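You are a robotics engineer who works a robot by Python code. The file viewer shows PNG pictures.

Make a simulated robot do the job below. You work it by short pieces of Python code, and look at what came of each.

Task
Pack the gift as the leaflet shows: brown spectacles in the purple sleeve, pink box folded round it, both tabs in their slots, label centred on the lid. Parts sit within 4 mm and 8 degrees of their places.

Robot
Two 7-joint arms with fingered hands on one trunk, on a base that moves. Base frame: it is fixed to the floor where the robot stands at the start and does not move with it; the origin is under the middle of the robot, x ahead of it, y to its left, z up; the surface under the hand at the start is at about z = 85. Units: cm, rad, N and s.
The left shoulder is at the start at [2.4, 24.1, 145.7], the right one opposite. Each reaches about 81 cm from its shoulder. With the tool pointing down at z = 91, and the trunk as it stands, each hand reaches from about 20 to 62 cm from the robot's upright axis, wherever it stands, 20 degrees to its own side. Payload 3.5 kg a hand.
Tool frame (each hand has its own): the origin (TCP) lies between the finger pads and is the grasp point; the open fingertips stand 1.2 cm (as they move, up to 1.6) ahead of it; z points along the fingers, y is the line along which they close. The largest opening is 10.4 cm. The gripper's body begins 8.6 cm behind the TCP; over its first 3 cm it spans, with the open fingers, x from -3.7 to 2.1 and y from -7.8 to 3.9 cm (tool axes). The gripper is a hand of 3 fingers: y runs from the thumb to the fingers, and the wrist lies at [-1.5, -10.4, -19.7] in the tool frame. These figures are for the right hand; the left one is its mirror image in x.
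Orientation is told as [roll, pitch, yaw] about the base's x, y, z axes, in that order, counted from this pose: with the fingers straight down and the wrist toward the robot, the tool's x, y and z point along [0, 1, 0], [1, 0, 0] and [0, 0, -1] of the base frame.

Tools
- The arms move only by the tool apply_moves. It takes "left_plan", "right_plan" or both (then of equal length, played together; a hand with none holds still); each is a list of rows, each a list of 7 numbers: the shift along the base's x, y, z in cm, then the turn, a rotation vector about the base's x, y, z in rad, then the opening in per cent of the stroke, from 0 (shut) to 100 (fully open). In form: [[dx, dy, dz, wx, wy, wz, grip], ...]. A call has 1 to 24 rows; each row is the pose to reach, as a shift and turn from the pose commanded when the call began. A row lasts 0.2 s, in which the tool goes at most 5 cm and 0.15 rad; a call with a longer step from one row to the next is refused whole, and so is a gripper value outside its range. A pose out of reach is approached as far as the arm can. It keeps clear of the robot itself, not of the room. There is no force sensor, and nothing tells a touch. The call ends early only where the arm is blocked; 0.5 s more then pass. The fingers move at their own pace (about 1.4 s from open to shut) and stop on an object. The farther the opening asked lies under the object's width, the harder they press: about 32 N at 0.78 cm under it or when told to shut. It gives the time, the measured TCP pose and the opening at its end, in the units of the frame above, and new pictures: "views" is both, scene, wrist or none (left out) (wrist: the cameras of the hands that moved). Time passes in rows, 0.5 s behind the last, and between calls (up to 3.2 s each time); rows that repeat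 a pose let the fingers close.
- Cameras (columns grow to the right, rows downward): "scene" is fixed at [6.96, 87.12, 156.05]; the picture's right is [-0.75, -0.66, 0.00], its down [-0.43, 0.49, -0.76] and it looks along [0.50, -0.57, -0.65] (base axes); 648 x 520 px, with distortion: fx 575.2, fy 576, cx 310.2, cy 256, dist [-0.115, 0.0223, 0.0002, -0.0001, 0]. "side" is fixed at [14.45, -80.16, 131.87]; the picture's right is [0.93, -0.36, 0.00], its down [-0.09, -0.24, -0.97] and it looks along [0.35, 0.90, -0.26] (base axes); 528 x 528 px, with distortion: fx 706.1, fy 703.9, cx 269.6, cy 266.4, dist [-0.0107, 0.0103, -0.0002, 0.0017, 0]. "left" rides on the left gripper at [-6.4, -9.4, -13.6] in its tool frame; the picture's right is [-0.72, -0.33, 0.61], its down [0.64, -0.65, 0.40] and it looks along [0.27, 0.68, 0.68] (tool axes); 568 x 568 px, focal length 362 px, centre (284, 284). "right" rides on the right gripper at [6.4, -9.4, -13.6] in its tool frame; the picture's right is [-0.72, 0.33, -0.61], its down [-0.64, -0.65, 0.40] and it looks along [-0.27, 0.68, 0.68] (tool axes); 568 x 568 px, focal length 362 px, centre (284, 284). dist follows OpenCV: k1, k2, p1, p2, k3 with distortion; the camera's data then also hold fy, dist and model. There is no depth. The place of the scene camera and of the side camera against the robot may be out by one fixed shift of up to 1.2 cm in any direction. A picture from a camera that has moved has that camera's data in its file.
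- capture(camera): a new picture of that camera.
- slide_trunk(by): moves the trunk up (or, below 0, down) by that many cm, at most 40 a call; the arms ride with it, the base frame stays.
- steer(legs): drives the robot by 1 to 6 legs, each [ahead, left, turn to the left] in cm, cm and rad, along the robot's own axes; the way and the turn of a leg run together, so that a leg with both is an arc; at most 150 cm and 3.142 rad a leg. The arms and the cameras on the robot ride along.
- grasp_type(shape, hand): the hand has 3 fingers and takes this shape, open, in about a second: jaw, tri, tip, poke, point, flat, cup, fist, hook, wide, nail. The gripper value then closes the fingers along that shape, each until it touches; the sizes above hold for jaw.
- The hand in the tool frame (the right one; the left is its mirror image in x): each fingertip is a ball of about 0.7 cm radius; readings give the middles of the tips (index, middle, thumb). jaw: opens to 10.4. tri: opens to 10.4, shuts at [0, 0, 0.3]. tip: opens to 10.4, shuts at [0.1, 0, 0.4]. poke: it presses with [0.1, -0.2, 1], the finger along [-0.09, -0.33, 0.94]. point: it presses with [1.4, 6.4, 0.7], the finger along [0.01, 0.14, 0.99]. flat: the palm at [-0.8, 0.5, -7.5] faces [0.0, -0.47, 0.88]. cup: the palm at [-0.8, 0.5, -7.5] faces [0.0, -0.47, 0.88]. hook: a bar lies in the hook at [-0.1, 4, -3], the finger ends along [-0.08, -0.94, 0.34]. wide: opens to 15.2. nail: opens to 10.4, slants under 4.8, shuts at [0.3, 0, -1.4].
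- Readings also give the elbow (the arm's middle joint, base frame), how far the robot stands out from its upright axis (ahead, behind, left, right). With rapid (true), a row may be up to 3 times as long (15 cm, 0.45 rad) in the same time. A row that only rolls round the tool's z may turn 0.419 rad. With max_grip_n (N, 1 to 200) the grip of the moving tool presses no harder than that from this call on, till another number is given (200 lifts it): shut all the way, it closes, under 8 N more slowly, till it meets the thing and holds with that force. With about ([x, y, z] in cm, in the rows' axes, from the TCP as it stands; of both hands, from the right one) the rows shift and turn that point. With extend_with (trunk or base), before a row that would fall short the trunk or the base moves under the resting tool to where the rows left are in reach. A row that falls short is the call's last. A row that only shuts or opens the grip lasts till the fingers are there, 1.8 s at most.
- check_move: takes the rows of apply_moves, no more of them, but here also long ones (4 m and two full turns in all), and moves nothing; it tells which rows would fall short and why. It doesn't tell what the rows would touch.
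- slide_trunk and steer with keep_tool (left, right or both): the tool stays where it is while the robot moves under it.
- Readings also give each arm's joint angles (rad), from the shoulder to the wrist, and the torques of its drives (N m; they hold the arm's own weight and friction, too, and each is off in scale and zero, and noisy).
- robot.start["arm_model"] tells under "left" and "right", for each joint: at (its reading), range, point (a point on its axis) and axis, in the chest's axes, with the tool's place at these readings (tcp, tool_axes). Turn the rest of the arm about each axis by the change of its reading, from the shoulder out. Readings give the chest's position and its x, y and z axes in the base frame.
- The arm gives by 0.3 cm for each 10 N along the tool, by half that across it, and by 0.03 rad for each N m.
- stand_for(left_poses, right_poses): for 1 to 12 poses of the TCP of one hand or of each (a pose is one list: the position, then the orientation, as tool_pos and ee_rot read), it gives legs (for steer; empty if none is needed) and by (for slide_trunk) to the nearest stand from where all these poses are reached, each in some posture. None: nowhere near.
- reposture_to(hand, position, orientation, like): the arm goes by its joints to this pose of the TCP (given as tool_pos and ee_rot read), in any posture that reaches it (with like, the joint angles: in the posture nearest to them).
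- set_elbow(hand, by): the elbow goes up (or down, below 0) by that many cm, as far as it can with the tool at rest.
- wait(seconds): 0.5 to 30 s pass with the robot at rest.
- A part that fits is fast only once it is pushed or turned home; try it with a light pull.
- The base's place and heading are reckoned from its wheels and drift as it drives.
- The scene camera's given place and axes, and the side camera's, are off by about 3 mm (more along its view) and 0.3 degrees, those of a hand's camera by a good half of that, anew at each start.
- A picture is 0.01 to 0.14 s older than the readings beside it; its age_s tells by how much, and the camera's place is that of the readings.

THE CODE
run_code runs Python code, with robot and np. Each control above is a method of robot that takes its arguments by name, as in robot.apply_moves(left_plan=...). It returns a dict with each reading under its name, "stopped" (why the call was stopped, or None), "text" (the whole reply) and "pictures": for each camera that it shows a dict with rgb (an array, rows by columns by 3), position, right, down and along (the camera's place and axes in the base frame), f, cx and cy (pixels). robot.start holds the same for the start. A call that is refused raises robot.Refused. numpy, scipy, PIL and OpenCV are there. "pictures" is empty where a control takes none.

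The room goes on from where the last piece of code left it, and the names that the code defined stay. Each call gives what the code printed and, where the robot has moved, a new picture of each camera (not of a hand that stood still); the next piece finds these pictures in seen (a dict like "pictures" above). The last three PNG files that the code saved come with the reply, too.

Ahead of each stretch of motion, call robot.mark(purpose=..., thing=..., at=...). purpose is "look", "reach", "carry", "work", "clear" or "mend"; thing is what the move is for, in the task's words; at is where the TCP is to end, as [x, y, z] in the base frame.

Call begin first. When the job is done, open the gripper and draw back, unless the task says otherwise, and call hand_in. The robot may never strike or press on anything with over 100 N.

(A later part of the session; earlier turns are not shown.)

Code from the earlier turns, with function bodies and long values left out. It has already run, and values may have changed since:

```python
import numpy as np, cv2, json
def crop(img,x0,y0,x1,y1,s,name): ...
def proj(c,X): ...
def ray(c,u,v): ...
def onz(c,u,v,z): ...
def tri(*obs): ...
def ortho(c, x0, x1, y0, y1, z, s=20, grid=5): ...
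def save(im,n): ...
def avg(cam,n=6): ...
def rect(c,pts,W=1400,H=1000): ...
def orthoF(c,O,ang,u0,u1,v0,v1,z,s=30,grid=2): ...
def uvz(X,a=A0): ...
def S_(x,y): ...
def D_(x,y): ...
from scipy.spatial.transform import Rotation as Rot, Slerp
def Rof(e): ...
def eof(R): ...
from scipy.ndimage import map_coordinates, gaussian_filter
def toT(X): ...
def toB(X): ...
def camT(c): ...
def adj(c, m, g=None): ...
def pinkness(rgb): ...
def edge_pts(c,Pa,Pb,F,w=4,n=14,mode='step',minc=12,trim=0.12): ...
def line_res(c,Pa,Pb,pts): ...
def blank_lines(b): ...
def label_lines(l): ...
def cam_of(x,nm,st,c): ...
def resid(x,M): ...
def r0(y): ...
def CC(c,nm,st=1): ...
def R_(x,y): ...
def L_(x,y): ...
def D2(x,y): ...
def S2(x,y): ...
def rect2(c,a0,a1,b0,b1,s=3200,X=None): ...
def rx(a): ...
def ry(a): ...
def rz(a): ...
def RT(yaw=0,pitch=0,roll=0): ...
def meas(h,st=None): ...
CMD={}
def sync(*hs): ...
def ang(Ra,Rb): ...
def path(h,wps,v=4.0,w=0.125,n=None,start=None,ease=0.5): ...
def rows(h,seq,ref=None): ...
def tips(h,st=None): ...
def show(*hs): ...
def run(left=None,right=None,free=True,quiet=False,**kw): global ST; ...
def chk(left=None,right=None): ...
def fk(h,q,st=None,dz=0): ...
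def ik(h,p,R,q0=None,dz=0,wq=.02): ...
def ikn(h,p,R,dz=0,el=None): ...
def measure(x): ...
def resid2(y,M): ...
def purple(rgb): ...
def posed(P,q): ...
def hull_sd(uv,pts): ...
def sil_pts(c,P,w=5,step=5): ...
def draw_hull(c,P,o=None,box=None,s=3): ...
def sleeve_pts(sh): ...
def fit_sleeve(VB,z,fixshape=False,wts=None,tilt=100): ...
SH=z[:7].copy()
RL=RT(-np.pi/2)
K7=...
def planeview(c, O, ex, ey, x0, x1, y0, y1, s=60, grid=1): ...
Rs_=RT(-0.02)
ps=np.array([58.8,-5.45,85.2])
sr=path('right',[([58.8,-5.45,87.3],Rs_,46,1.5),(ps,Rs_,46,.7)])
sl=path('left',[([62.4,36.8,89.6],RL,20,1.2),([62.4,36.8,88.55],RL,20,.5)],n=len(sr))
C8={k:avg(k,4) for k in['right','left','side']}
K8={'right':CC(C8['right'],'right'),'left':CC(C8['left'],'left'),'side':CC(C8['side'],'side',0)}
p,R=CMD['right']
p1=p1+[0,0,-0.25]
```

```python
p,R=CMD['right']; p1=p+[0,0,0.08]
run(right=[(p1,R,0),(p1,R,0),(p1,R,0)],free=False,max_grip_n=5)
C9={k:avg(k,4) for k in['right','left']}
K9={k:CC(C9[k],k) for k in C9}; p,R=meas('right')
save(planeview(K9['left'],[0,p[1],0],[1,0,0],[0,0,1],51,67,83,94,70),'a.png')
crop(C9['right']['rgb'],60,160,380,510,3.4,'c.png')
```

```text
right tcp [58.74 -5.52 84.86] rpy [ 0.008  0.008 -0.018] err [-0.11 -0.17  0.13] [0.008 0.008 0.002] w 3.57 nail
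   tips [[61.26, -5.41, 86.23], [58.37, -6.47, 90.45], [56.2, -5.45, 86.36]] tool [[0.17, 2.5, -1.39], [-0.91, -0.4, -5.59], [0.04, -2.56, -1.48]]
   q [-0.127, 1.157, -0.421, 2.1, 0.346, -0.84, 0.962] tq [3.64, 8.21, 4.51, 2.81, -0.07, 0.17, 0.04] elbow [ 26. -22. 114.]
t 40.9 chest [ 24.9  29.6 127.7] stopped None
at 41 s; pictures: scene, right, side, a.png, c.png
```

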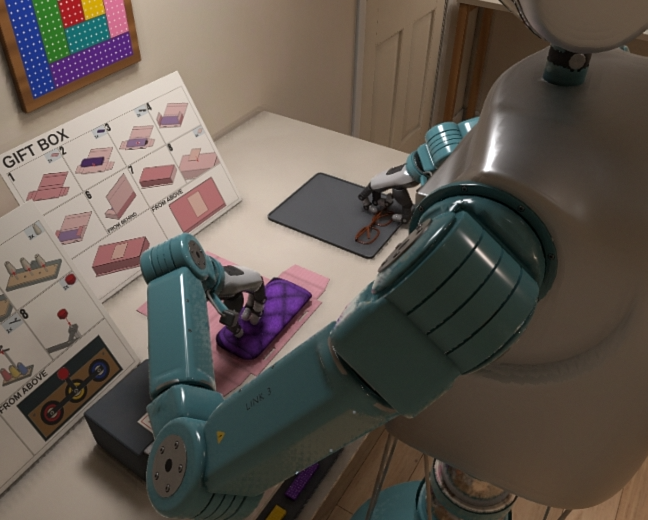

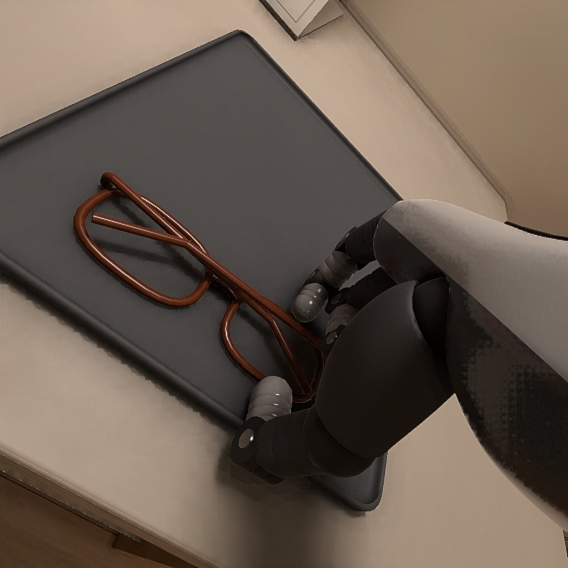

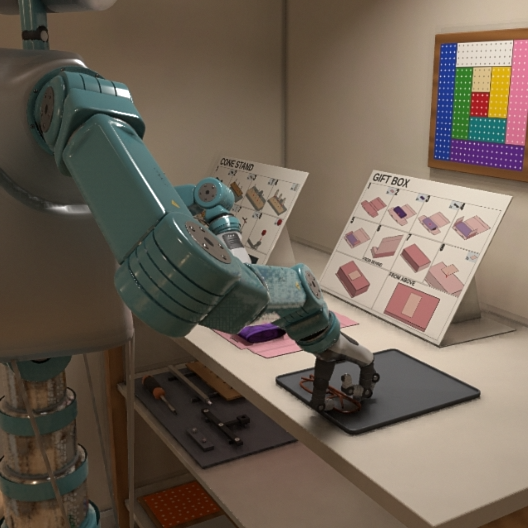

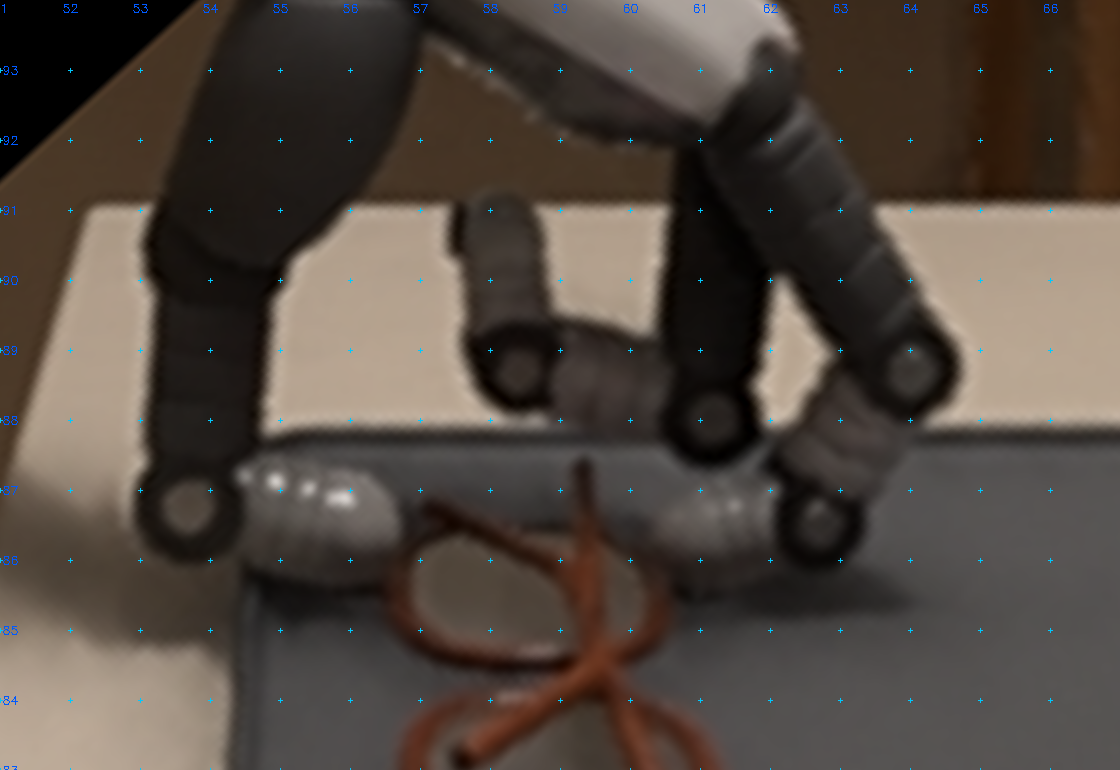

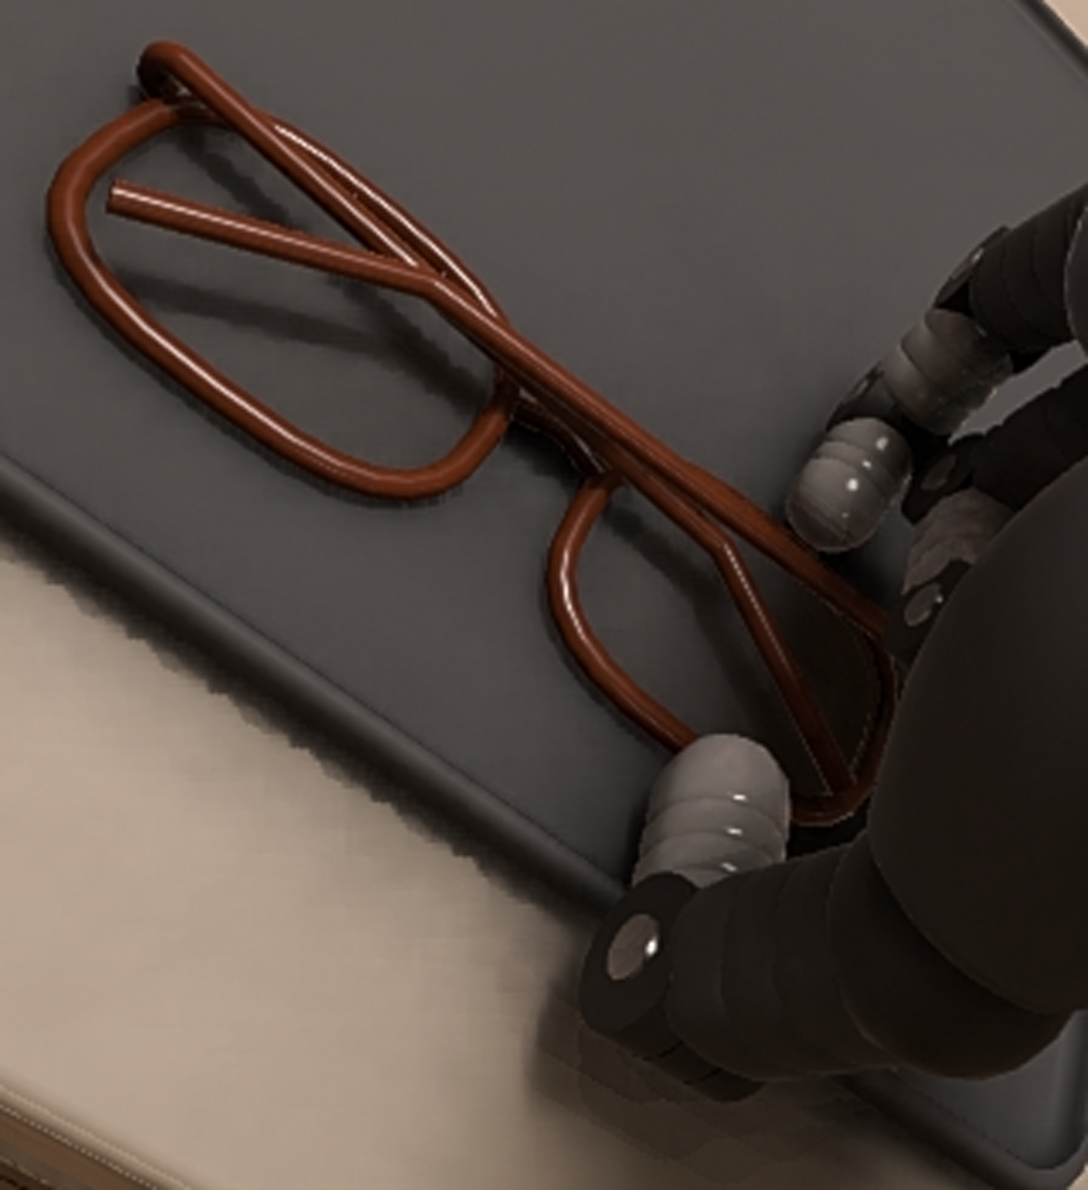

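```python
robot.mark(purpose='carry',thing='brown spectacles',at=toB([62.6,22,85.3]).tolist())
p,R=CMD['right']
run(right=[(p+[0,0,z],R,0) for z in(.4,1.0,1.8,2.4)])
C10={k:avg(k,4) for k in['right','left','side']}
K10={k:CC(C10[k],k,0 if k=='side' else 1) for k in C10}; p,R=meas('right')
save(planeview(K10['left'],[0,p[1],0],[1,0,0],[0,0,1],51,67,83,94,70),'a.png')
crop(C10['right']['rgb'],60,160,380,510,3.4,'c.png')
```

```text
right tcp [58.69 -5.48 87.08] rpy [ 0.008  0.005 -0.018] err [-0.16 -0.13 -0.05] [0.008 0.005 0.002] w 3.56 nail
   tips [[61.2, -5.37, 88.46], [58.28, -6.49, 92.75], [56.14, -5.41, 88.57]] tool [[0.17, 2.5, -1.39], [-0.97, -0.42, -5.68], [0.04, -2.56, -1.48]]
   q [-0.136, 1.213, -0.386, 2.162, 0.384, -0.873, 0.986] tq [5.05, 8.55, 5.34, 2.93, -0.15, 0.32, 0.06] elbow [ 27. -22. 116.]
t 42.2 chest [ 24.9  29.5 127.7] stopped None
at 42 s; pictures: scene, right, side, a.png, c.png
```

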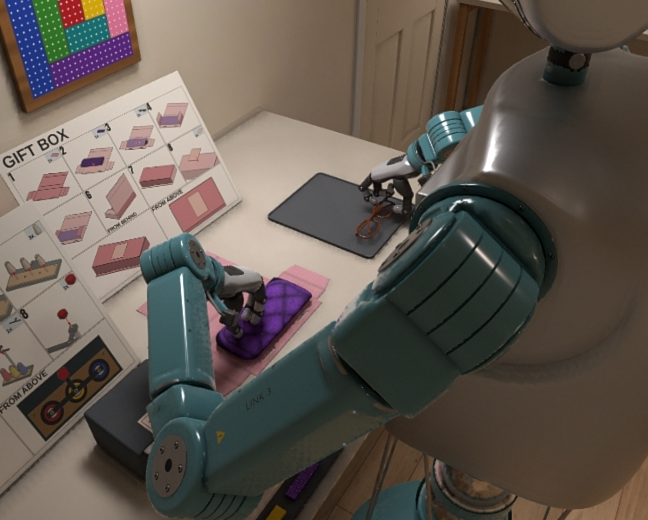

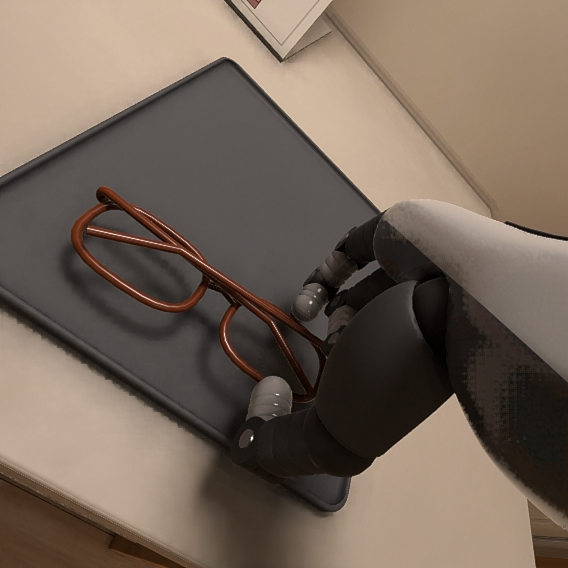

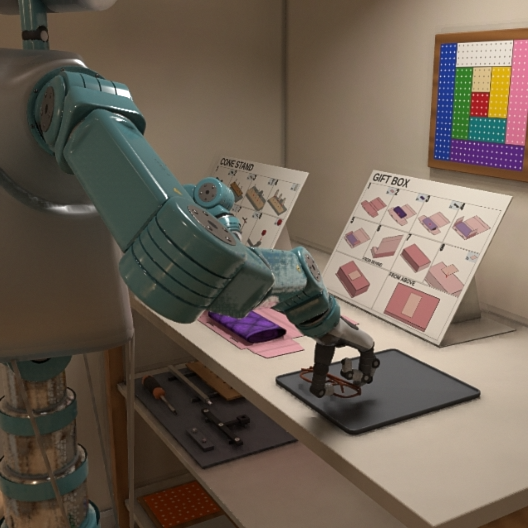

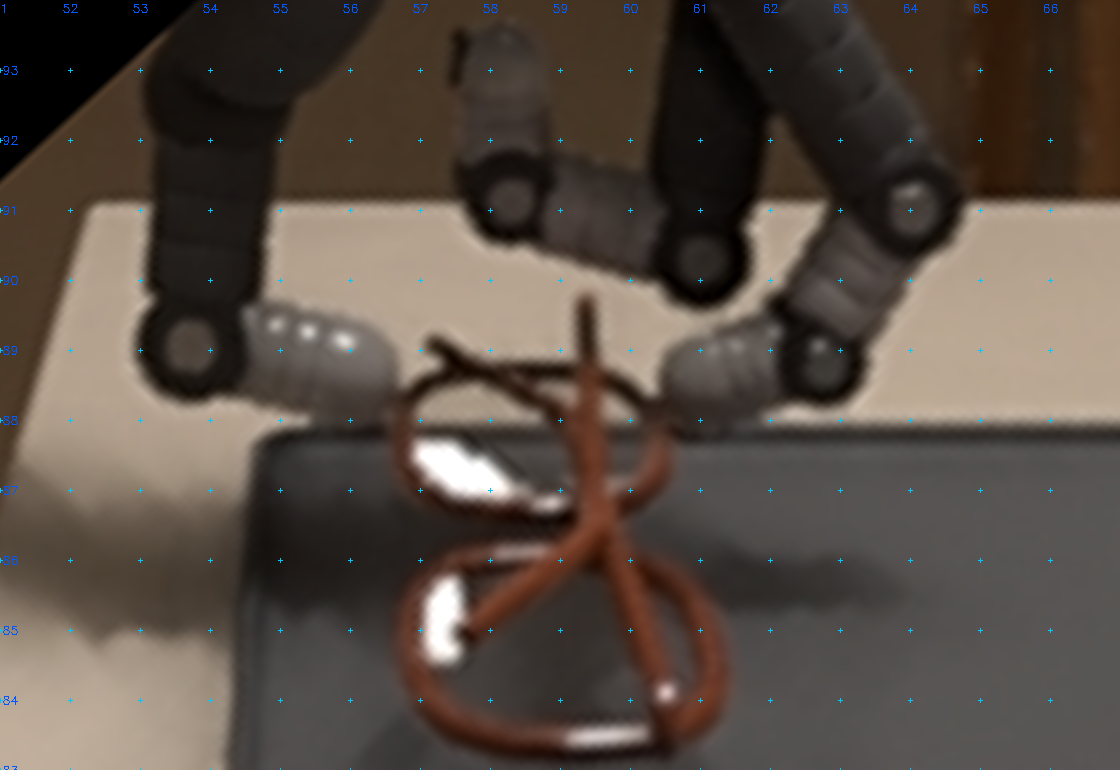

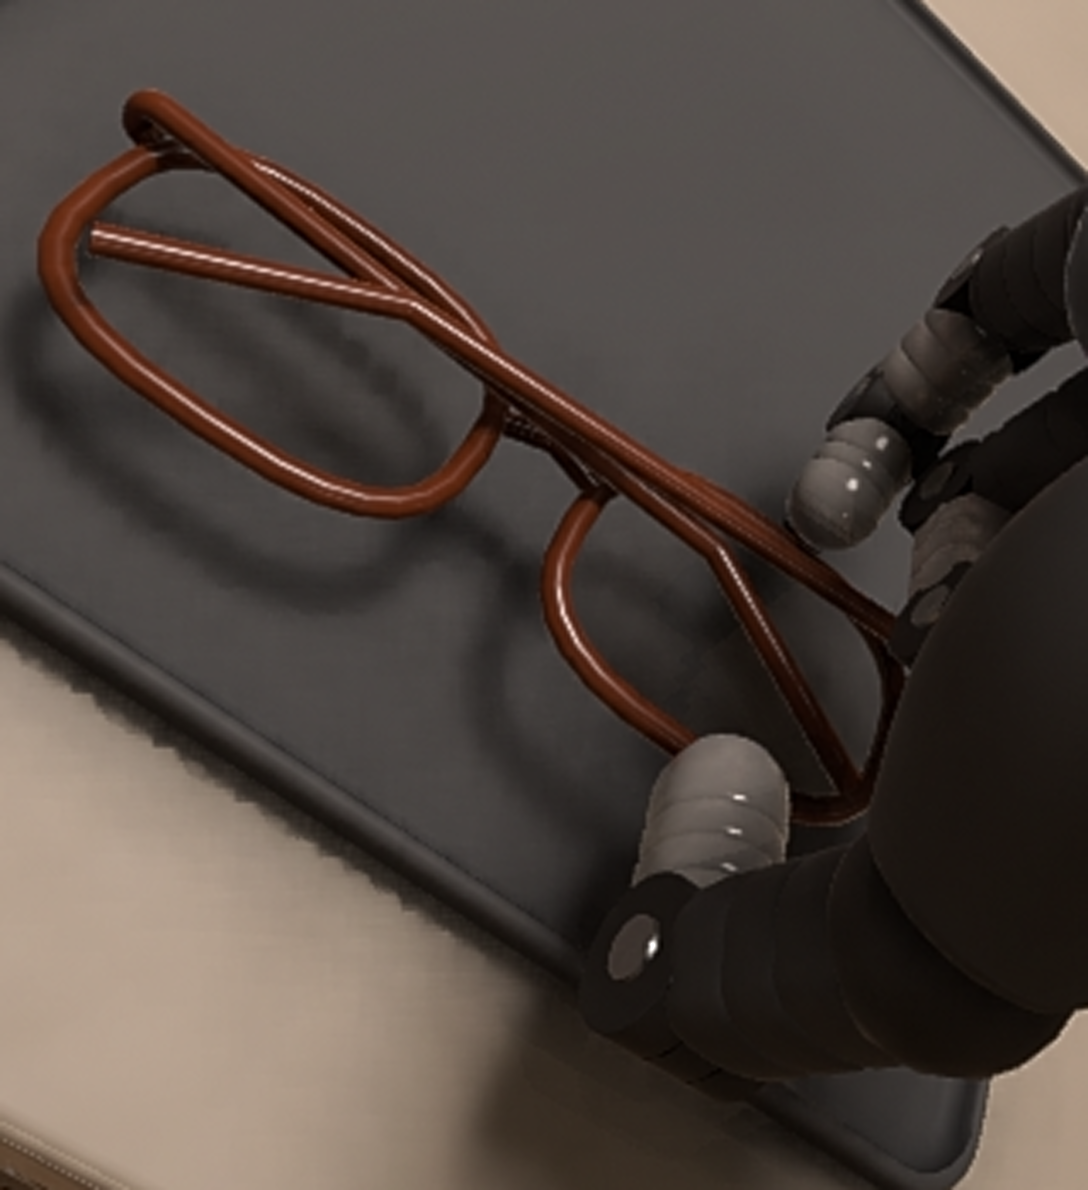

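```python
from scipy.optimize import minimize
def brown(rgb):
    f=rgb.astype(float)+8; r=(f[...,0]-f[...,1])/(f[...,0]+f[...,1]); b=(f[...,2]-f[...,1])/(f[...,0]+f[...,1])
    return np.clip((r-.2)/.2,0,1)*np.clip((.02-b)/.05,0,1)
def seg(a,b,n): return np.array(a)+(np.array(b)-np.array(a))*np.linspace(0,1,n)[:,None]
def spec_pts(m):
    cy,ay,ax,n1,n2,hx,hy,zl,zr, bx1,by1,bz1,tx1,ty1,tz1, bx2,by2,bz2,tx2,ty2,tz2=m
    t=np.linspace(0,2*np.pi,44,endpoint=False); n=np.where(np.cos(t)>0,n1,n2)
    X=ax*np.sign(np.cos(t))*np.abs(np.cos(t))**(2/n); Y=ay*np.sign(np.sin(t))*np.abs(np.sin(t))**(2/n)
    P=[np.stack([X,Y+s*cy,0*X],1) for s in(1,-1)]
    P+=[seg([hx,-hy,zr],[bx1,by1,bz1],20),seg([bx1,by1,bz1],[tx1,ty1,tz1],12),seg([hx,hy,zl],[bx2,by2,bz2],20),seg([bx2,by2,bz2],[tx2,ty2,tz2],12),seg([hx,hy,0],[hx,hy,zl],3),seg([hx,-hy,0],[hx,-hy,zr],4)]
    return np.vstack(P)
def score(P,cams,Fs): return sum(map_coordinates(F,proj(c,P)[:,::-1].T,order=1).mean() for c,F in zip(cams,Fs))
def draw_pts(c,P,s=4,pad=20):
    im=cv2.resize(c['rgb'],None,fx=s,fy=s,interpolation=cv2.INTER_CUBIC); uv=proj(c,P)
    for p in uv: cv2.circle(im,tuple(((p+.5)*s-.5).round().astype(int)),1,(0,255,0),-1)
    a=np.clip((uv.min(0)-pad)*s,0,None).astype(int);b=((uv.max(0)+pad)*s).astype(int); return im[a[1]:b[1],a[0]:b[0]]
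cams=[K7['right'],K7['left'],K7['side'],K8['right'],K7['scene']]
m=np.array([3.5,2.68,1.8,2.6,3.2, 1.0,6.4,.5,1.0, .7,2.35,1.0,-1.1,5.45,1.0, .55,-2.5,.55,-1.15,-5.45,.55]); q=np.array([58.68,-1.95,85.6,0,0,-.02])
for sg in(2.0,1.0):
    Fs=[gaussian_filter(brown(c['rgb']),sg*(1.5 if c is K7['right'] or c is K8['right'] else .8)) for c in cams]; m0=m.copy()
    o=minimize(lambda w:-score(posed(spec_pts(w[:21]),np.r_[w[21:24],0,0,w[24]/10]),cams,Fs)+.02*((w[:21]-m0)**2).sum(),np.r_[m,q[:3],q[5]*10],method='BFGS',options={'eps':.005})
    m=o.x[:21]; q=np.r_[o.x[21:24],0,0,o.x[24]/10]
print(m,q); SM=spec_pts(m)
save(draw_pts(K7['right'],posed(SM,q)),'a.png');save(draw_pts(K7['left'],posed(SM,q),10,10),'b.png')
def fit_spec(cams,q,sel=None,sgs=(3,1.5,1)):
    Pm=SM if sel is None else SM[sel]
    for sg in sgs:
        Fs=[gaussian_filter(brown(c['rgb']),sg*float(np.clip(c['f']/np.linalg.norm(c['position']-q[:3])/14,.6,1.8))) for c in cams]
        o=minimize(lambda w:-score(posed(Pm,np.r_[w[:3],w[3:]/5]),cams,Fs),np.r_[q[:3],q[3:]*5],method='BFGS',options={'eps':.005}); q=np.r_[o.x[:3],o.x[3:]/5]
    return q,-o.fun/len(cams)
p,R=meas('right')
q10,sc_=fit_spec([K10['right'],K10['left'],K10['side']],np.array([58.6,-2,87.5,-.08,0,-.02])); print(q10,sc_,'tcp',p)
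save(draw_pts(K10['right'],posed(SM,q10)),'c.png')
```

```text
[ 3.468  2.687  1.76   2.926  2.899  1.003  6.244  0.63   0.869  0.525  2.551  0.93  -1.126  5.214  1.038  0.617 -2.23   0.655 -1.07  -5.349  0.51 ] [58.613 -1.914 85.682  0.     0.    -0.012]
[58.727 -1.742 87.57  -0.086 -0.035  0.004] 0.24389133258373397 tcp [58.69  -5.482 87.08 ]
at 42 s; pictures: a.png, b.png, c.png
```

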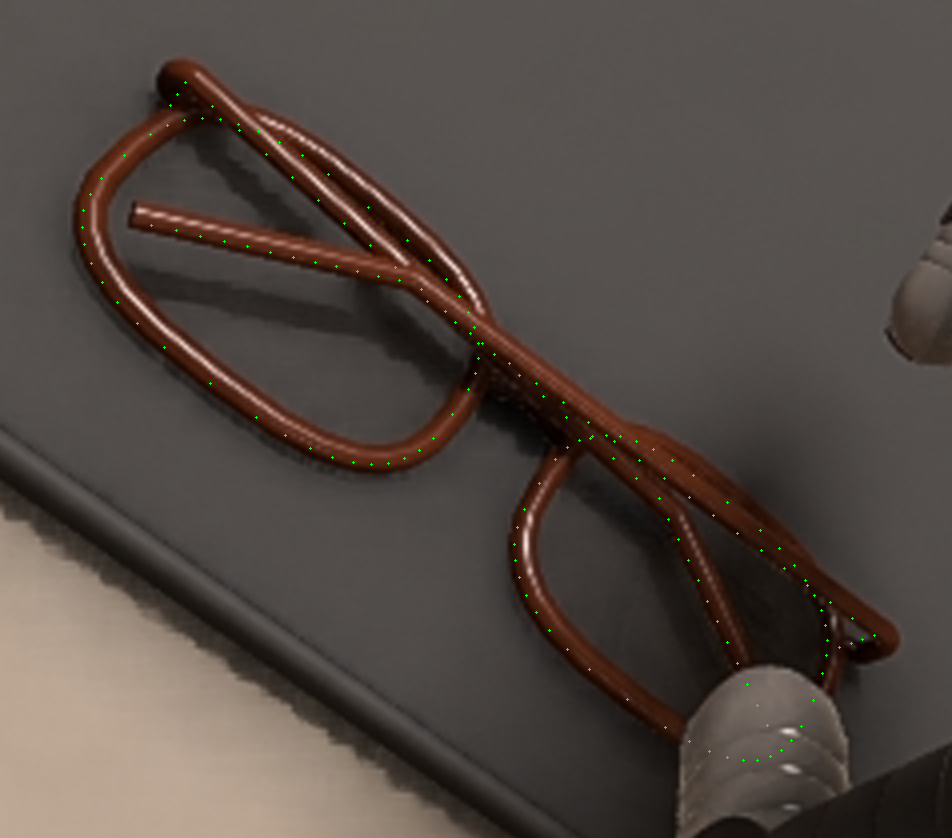

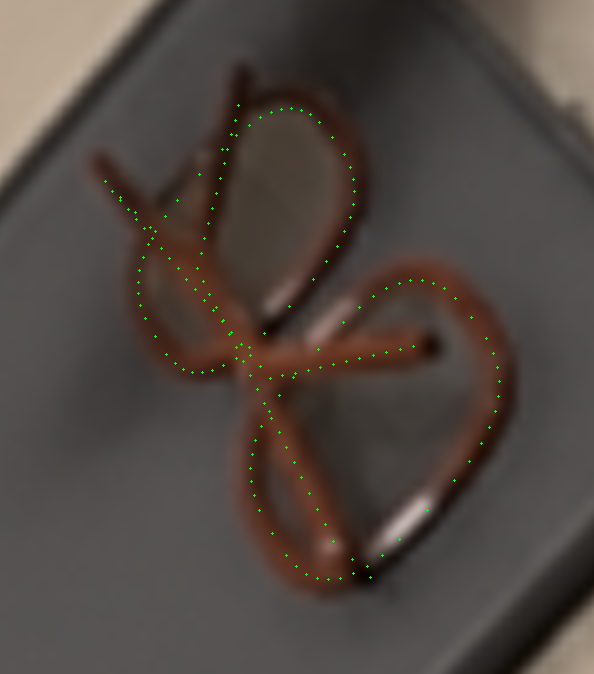

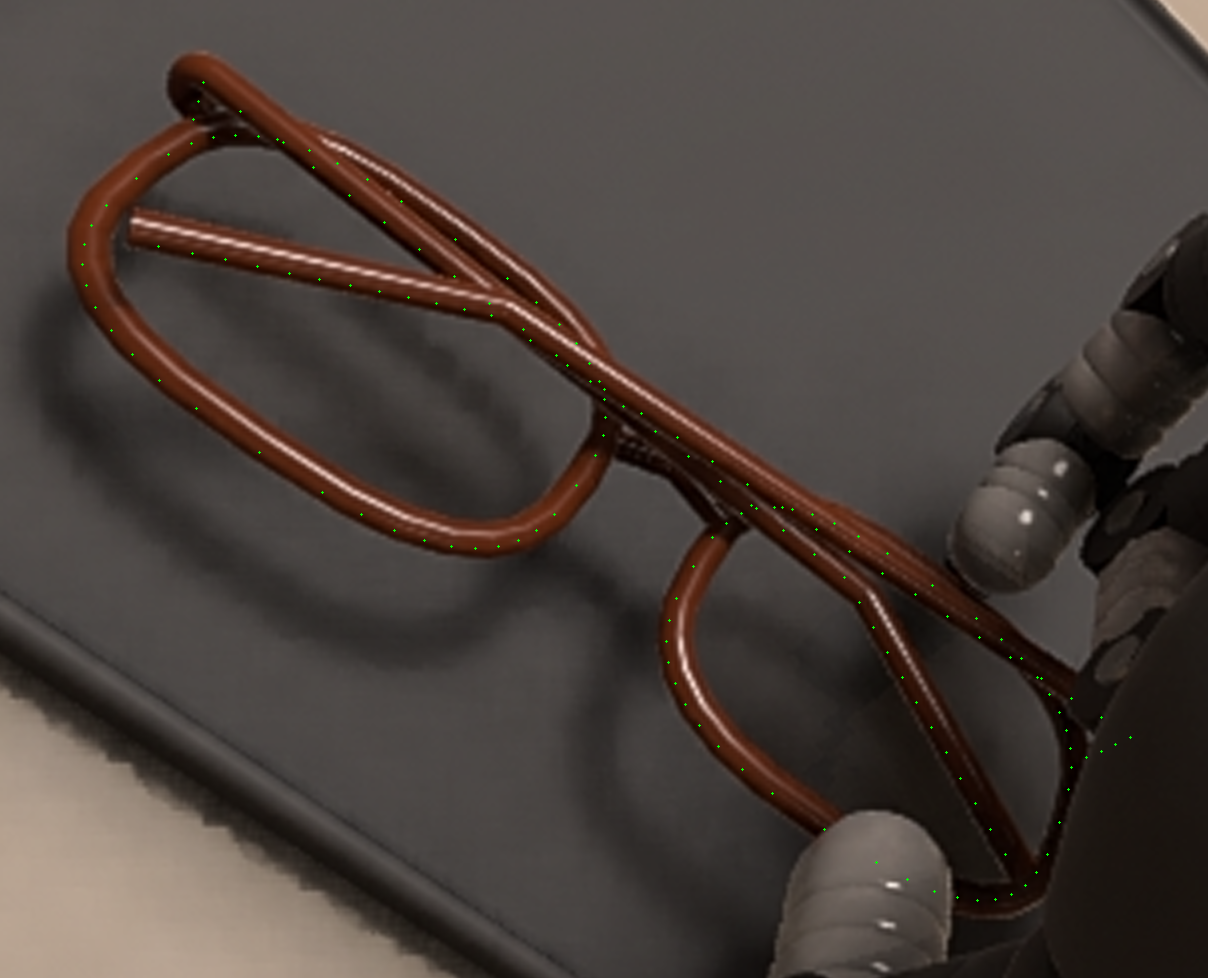

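```python
def brown(rgb):
    f=rgb.astype(float)+8; r=(f[...,0]-f[...,1])/(f[...,0]+f[...,1]); b=(f[...,2]-f[...,1])/(f[...,0]+f[...,1])
    B=np.clip((r-.2)/.12,0,1)*np.clip((.0-b)/.04,0,1)
    return cv2.morphologyEx(B.astype(np.float32),cv2.MORPH_CLOSE,np.ones((3,3),np.uint8)).astype(float)
def hand_for(q,qdes,h='right'):
    p,R=meas(h); Ro=Rot.from_euler('xyz',q[3:]).as_matrix(); D=Rot.from_euler('xyz',qdes[3:]).as_matrix()@Ro.T
    return np.array(qdes[:3])+D@(p-q[:3]),D@R
qd=np.array([62.55,15.4,85.9,0,-.015,0]); pt,Rt=hand_for(q10,qd); print(pt,eof(Rt))
p,R=CMD['right']
sr=path('right',[([60.5,2,87.8],Rt,0,2.5),(pt+[-.2,-2.5,1.0],Rt,0,2.5),(pt,Rt,0,1.2)])
run(right=sr)
C11={k:avg(k,4) for k in['right','left','side','scene']}
def KK(C): return {k:CC(C[k],k,0 if k in('side','scene') else 1) for k in C}
K11=KK(C11)
q11,sc_=fit_spec([K11['right'],K11['left'],K11['scene']],qd); print(q11,sc_)
save(draw_pts(K11['right'],posed(SM,q11),3,60),'a.png');save(draw_pts(K11['left'],posed(SM,q11),7,30),'b.png');save(draw_pts(K11['scene'],posed(SM,q11),8,30),'c.png')
```

```text
[62.493 11.716 85.09 ] [ 0.094  0.026 -0.019]
right tcp [62.56 11.76 85.18] rpy [ 0.092  0.028 -0.02 ] err [0.07 0.05 0.09] [-0.002  0.002 -0.001] w 3.56 nail
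   tips [[65.1, 11.75, 86.51], [62.27, 10.28, 90.76], [60.04, 11.72, 86.73]] tool [[0.17, 2.5, -1.39], [-0.97, -0.42, -5.68], [0.04, -2.56, -1.48]]
   q [0.236, 0.641, -0.693, 2.082, 0.175, -1.272, 0.922] tq [6.26, 3.35, 4.02, 5.18, -0.2, 0.53, 0.07] elbow [ 33. -11. 103.]
t 44.7 chest [ 25.1  29.5 127.7] stopped None
[62.476 15.297 85.822 -0.028  0.01  -0.001] 0.47641632163603703
at 45 s; pictures: scene, right, side, a.png, b.png, c.png
```

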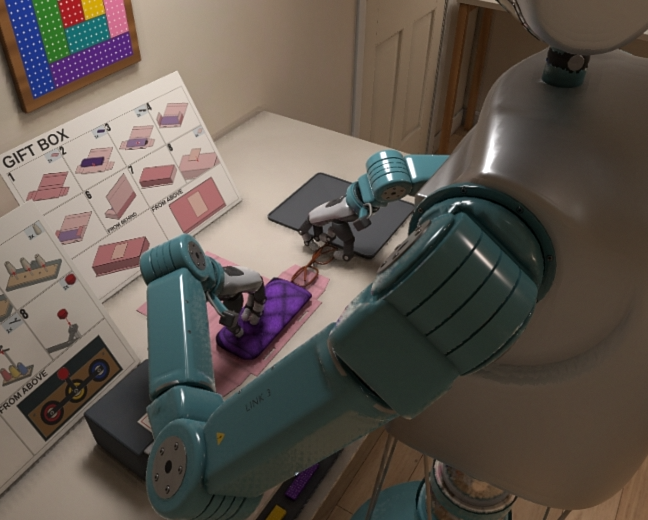

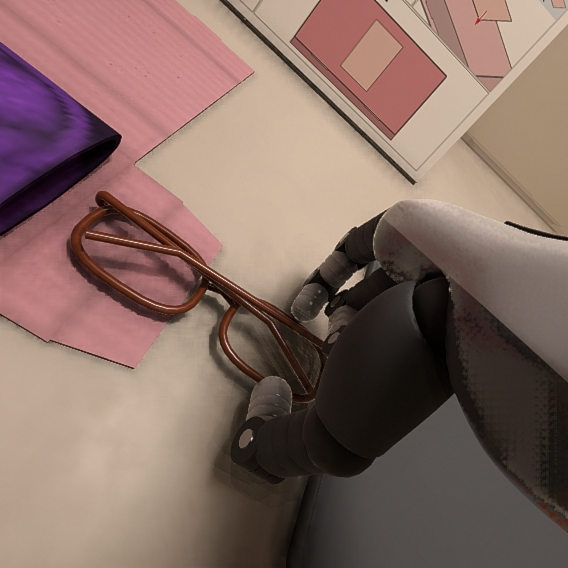

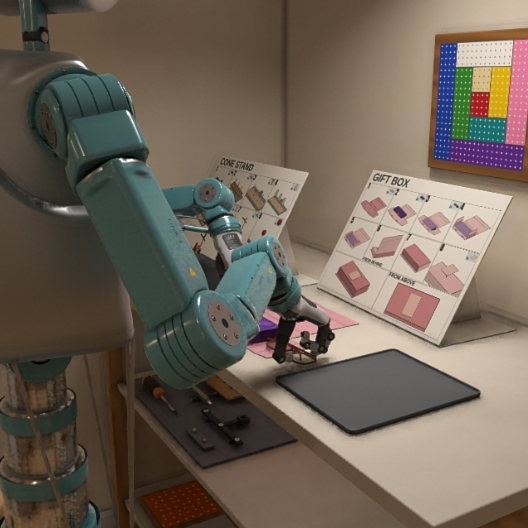

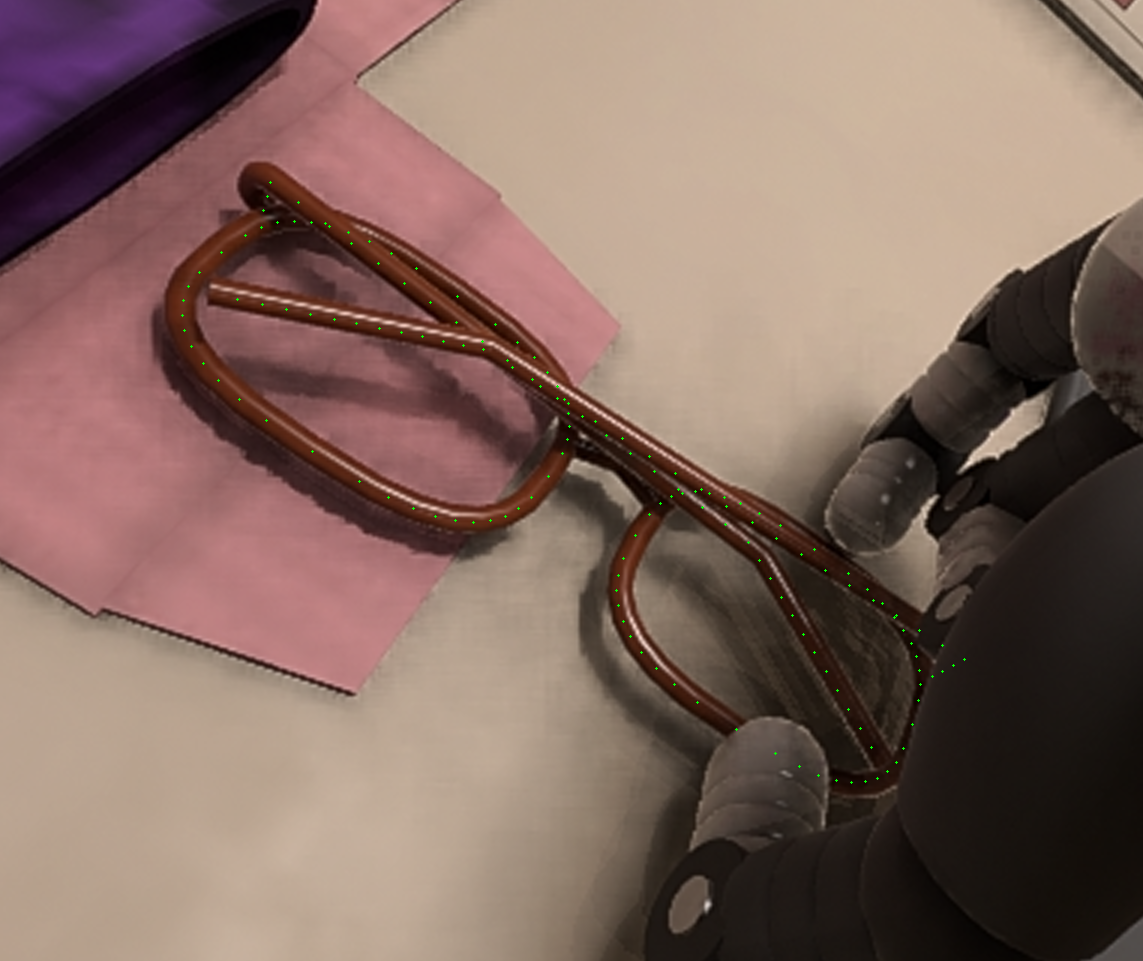

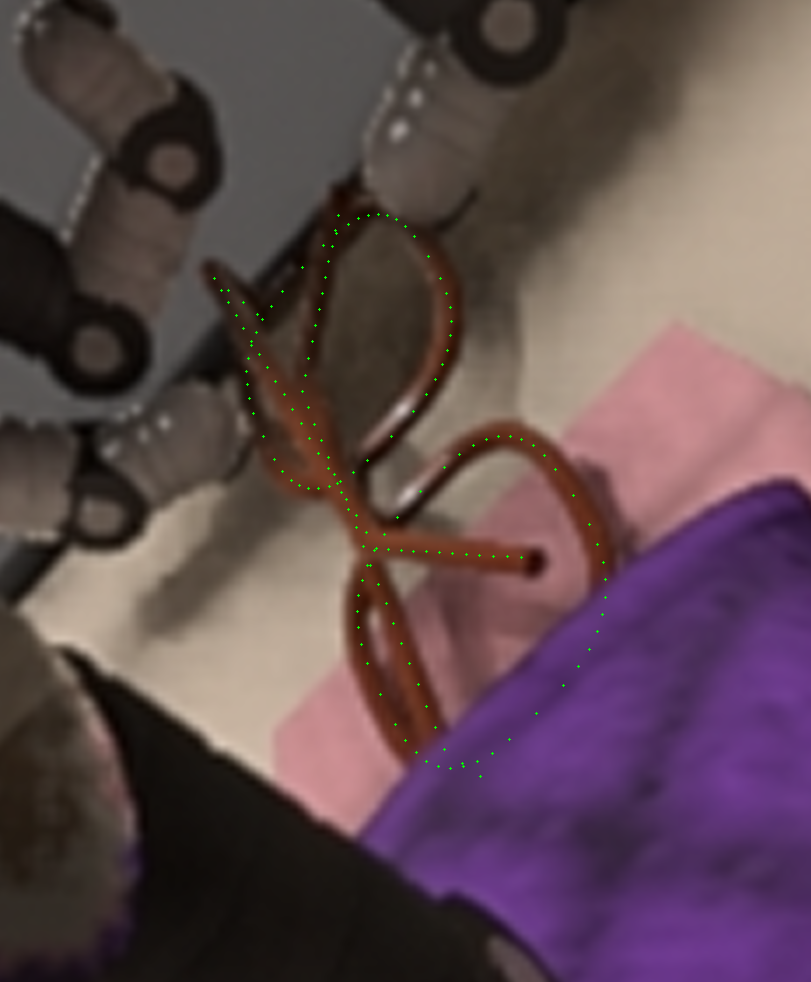

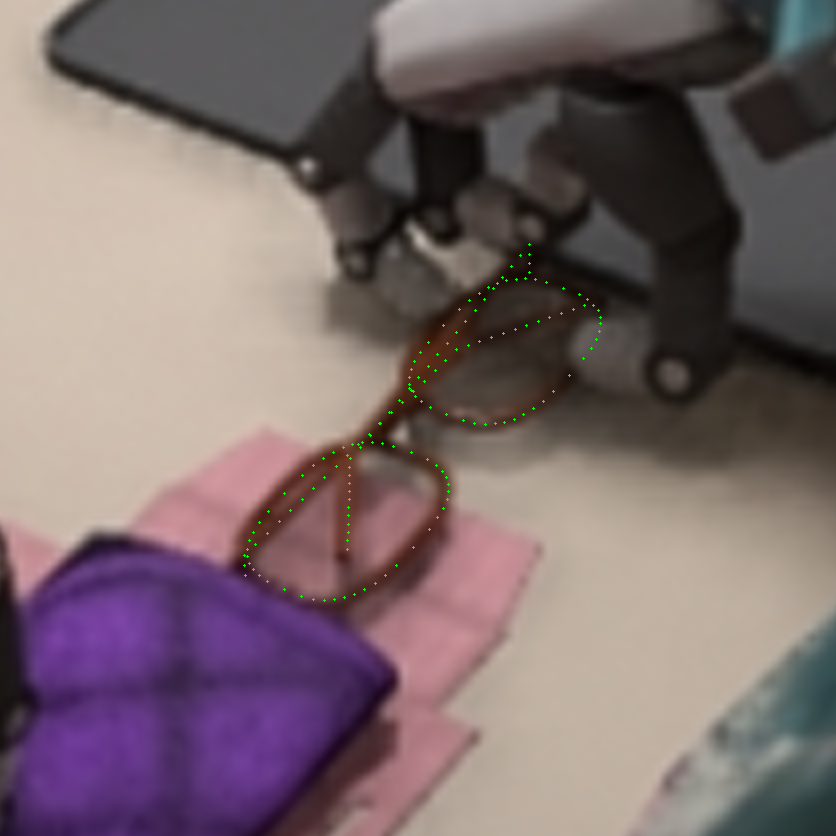

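```python
z,OB=fit_sleeve([K11['right'],K11['left'],K11['scene'],K7['left'],K7['side']],np.r_[SH,62.5,32.1,86.33,0,0,0],fixshape=True,tilt=300)
ZS=z[7:].copy(); P=sleeve_pts(SH)
save(draw_hull(K11['left'],posed(P,ZS),OB[1],s=3),'a.png')
save(planeview(K11['right'],[0,23.17,0],[-1,0,0],[0,0,1],-68,-57,84,89,100,.5),'b.png')
save(orthoF(K11['left'],(0,0),0,54,72,14,50,85.15,35,1),'c.png')
```

```text
[4.232 1.189 2.138 8.89  2.168 1.393 0.164] [62.271 32.038 86.325 -0.002 -0.006  0.004] 0.61 [36, 58, 69, 65, 61]
at 45 s; pictures: a.png, b.png, c.png
```

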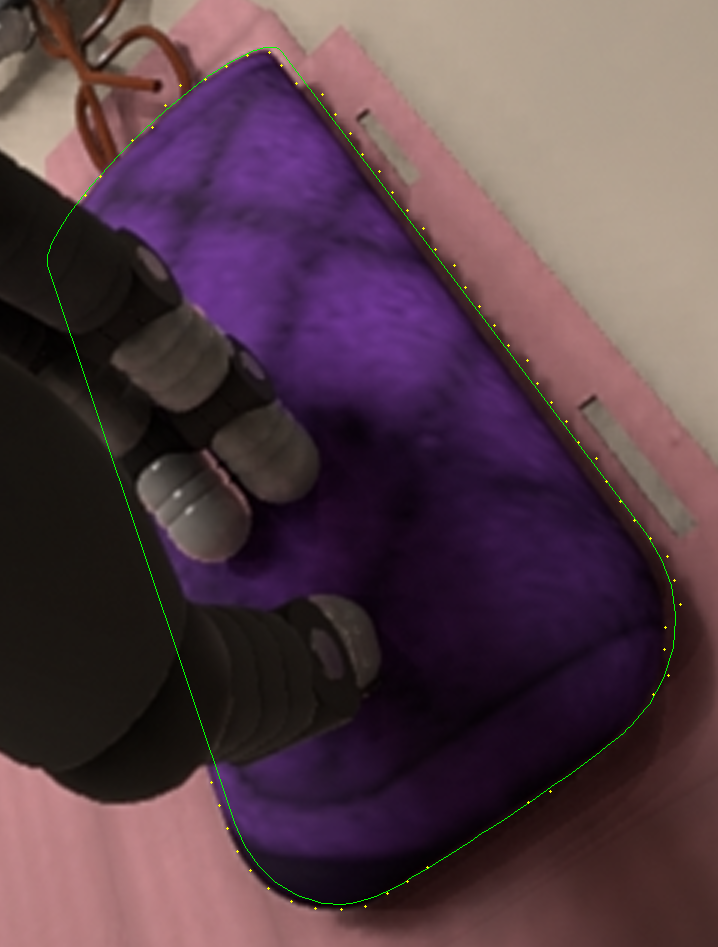

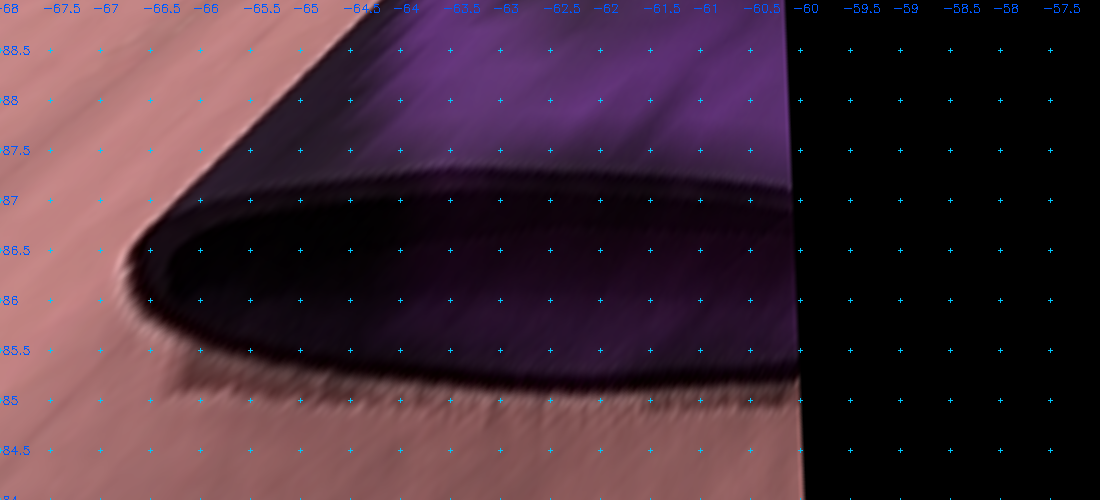

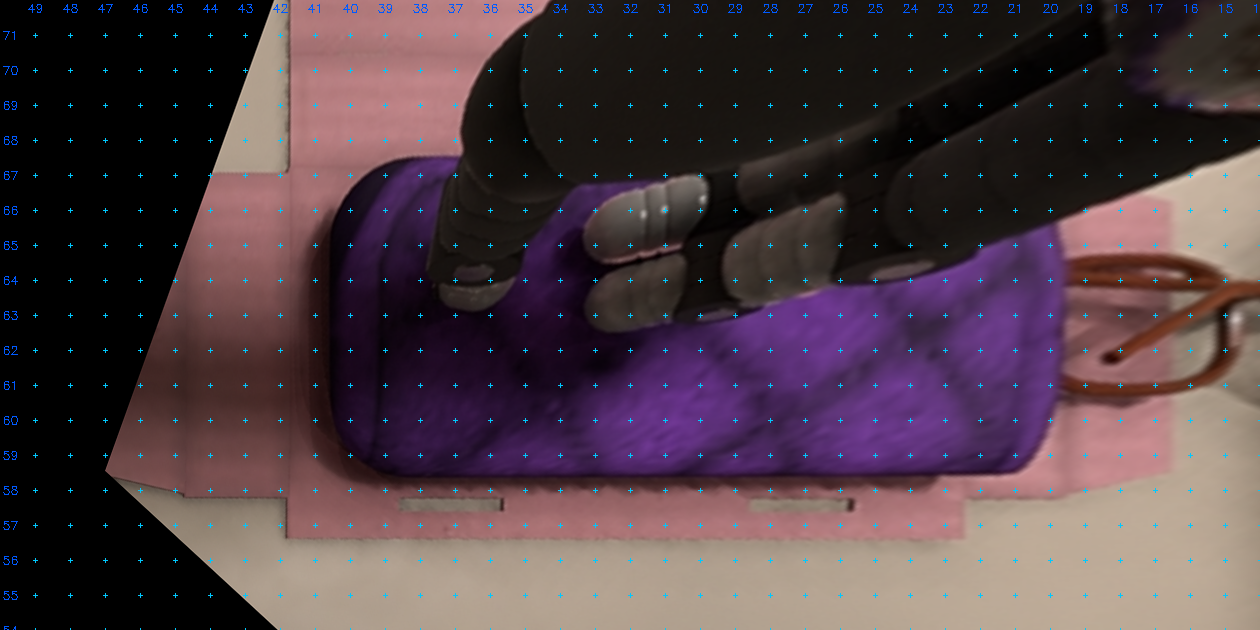

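```python
qd=np.array([62.5,15.3,85.86,0.0,0.005,0]); pt,Rt=hand_for(q11,qd); print(pt,eof(Rt))
robot.mark(purpose='carry',thing='brown spectacles',at=toB(pt+[0,10.3,0]).tolist())
sr=[(pt+[0,d,0],Rt,0) for d in(.1,.4,.9,1.5,2.2,3.0,3.8,4.4)]
run(right=sr)
C12={k:avg(k,3) for k in['right','left']}; K12=KK(C12)
sel=SM[:,1]<2.5
q12,sc_=fit_spec([K12['right'],K12['left']],qd+[0,4.4,0,0,0,0],sel,sgs=(1.5,1)); print(q12,sc_)
save(draw_pts(K12['right'],posed(SM,q12),3,60),'a.png')
```

```text
[62.592 11.785 85.12 ] [ 0.12   0.023 -0.018]
right tcp [62.44 16.13 85.03] rpy [ 0.115  0.025 -0.02 ] err [-0.15 -0.06 -0.09] [-0.005  0.002 -0.002] w 3.56 nail
   tips [[64.98, 16.09, 86.37], [62.13, 14.52, 90.57], [59.92, 16.05, 86.57]] tool [[0.17, 2.5, -1.39], [-0.97, -0.42, -5.68], [0.04, -2.56, -1.48]]
   q [0.267, 0.527, -0.759, 2.053, 0.094, -1.316, 0.953] tq [7.19, 1.93, 3.57, 5.42, -0.19, 0.44, 0.04] elbow [ 33.  -8. 101.]
t 46.8 chest [ 25.   29.5 127.7] stopped None
[62.304 19.743 85.92   0.024 -0.013  0.023] 0.5168151918569291
at 47 s; pictures: scene, right, side, a.png
```

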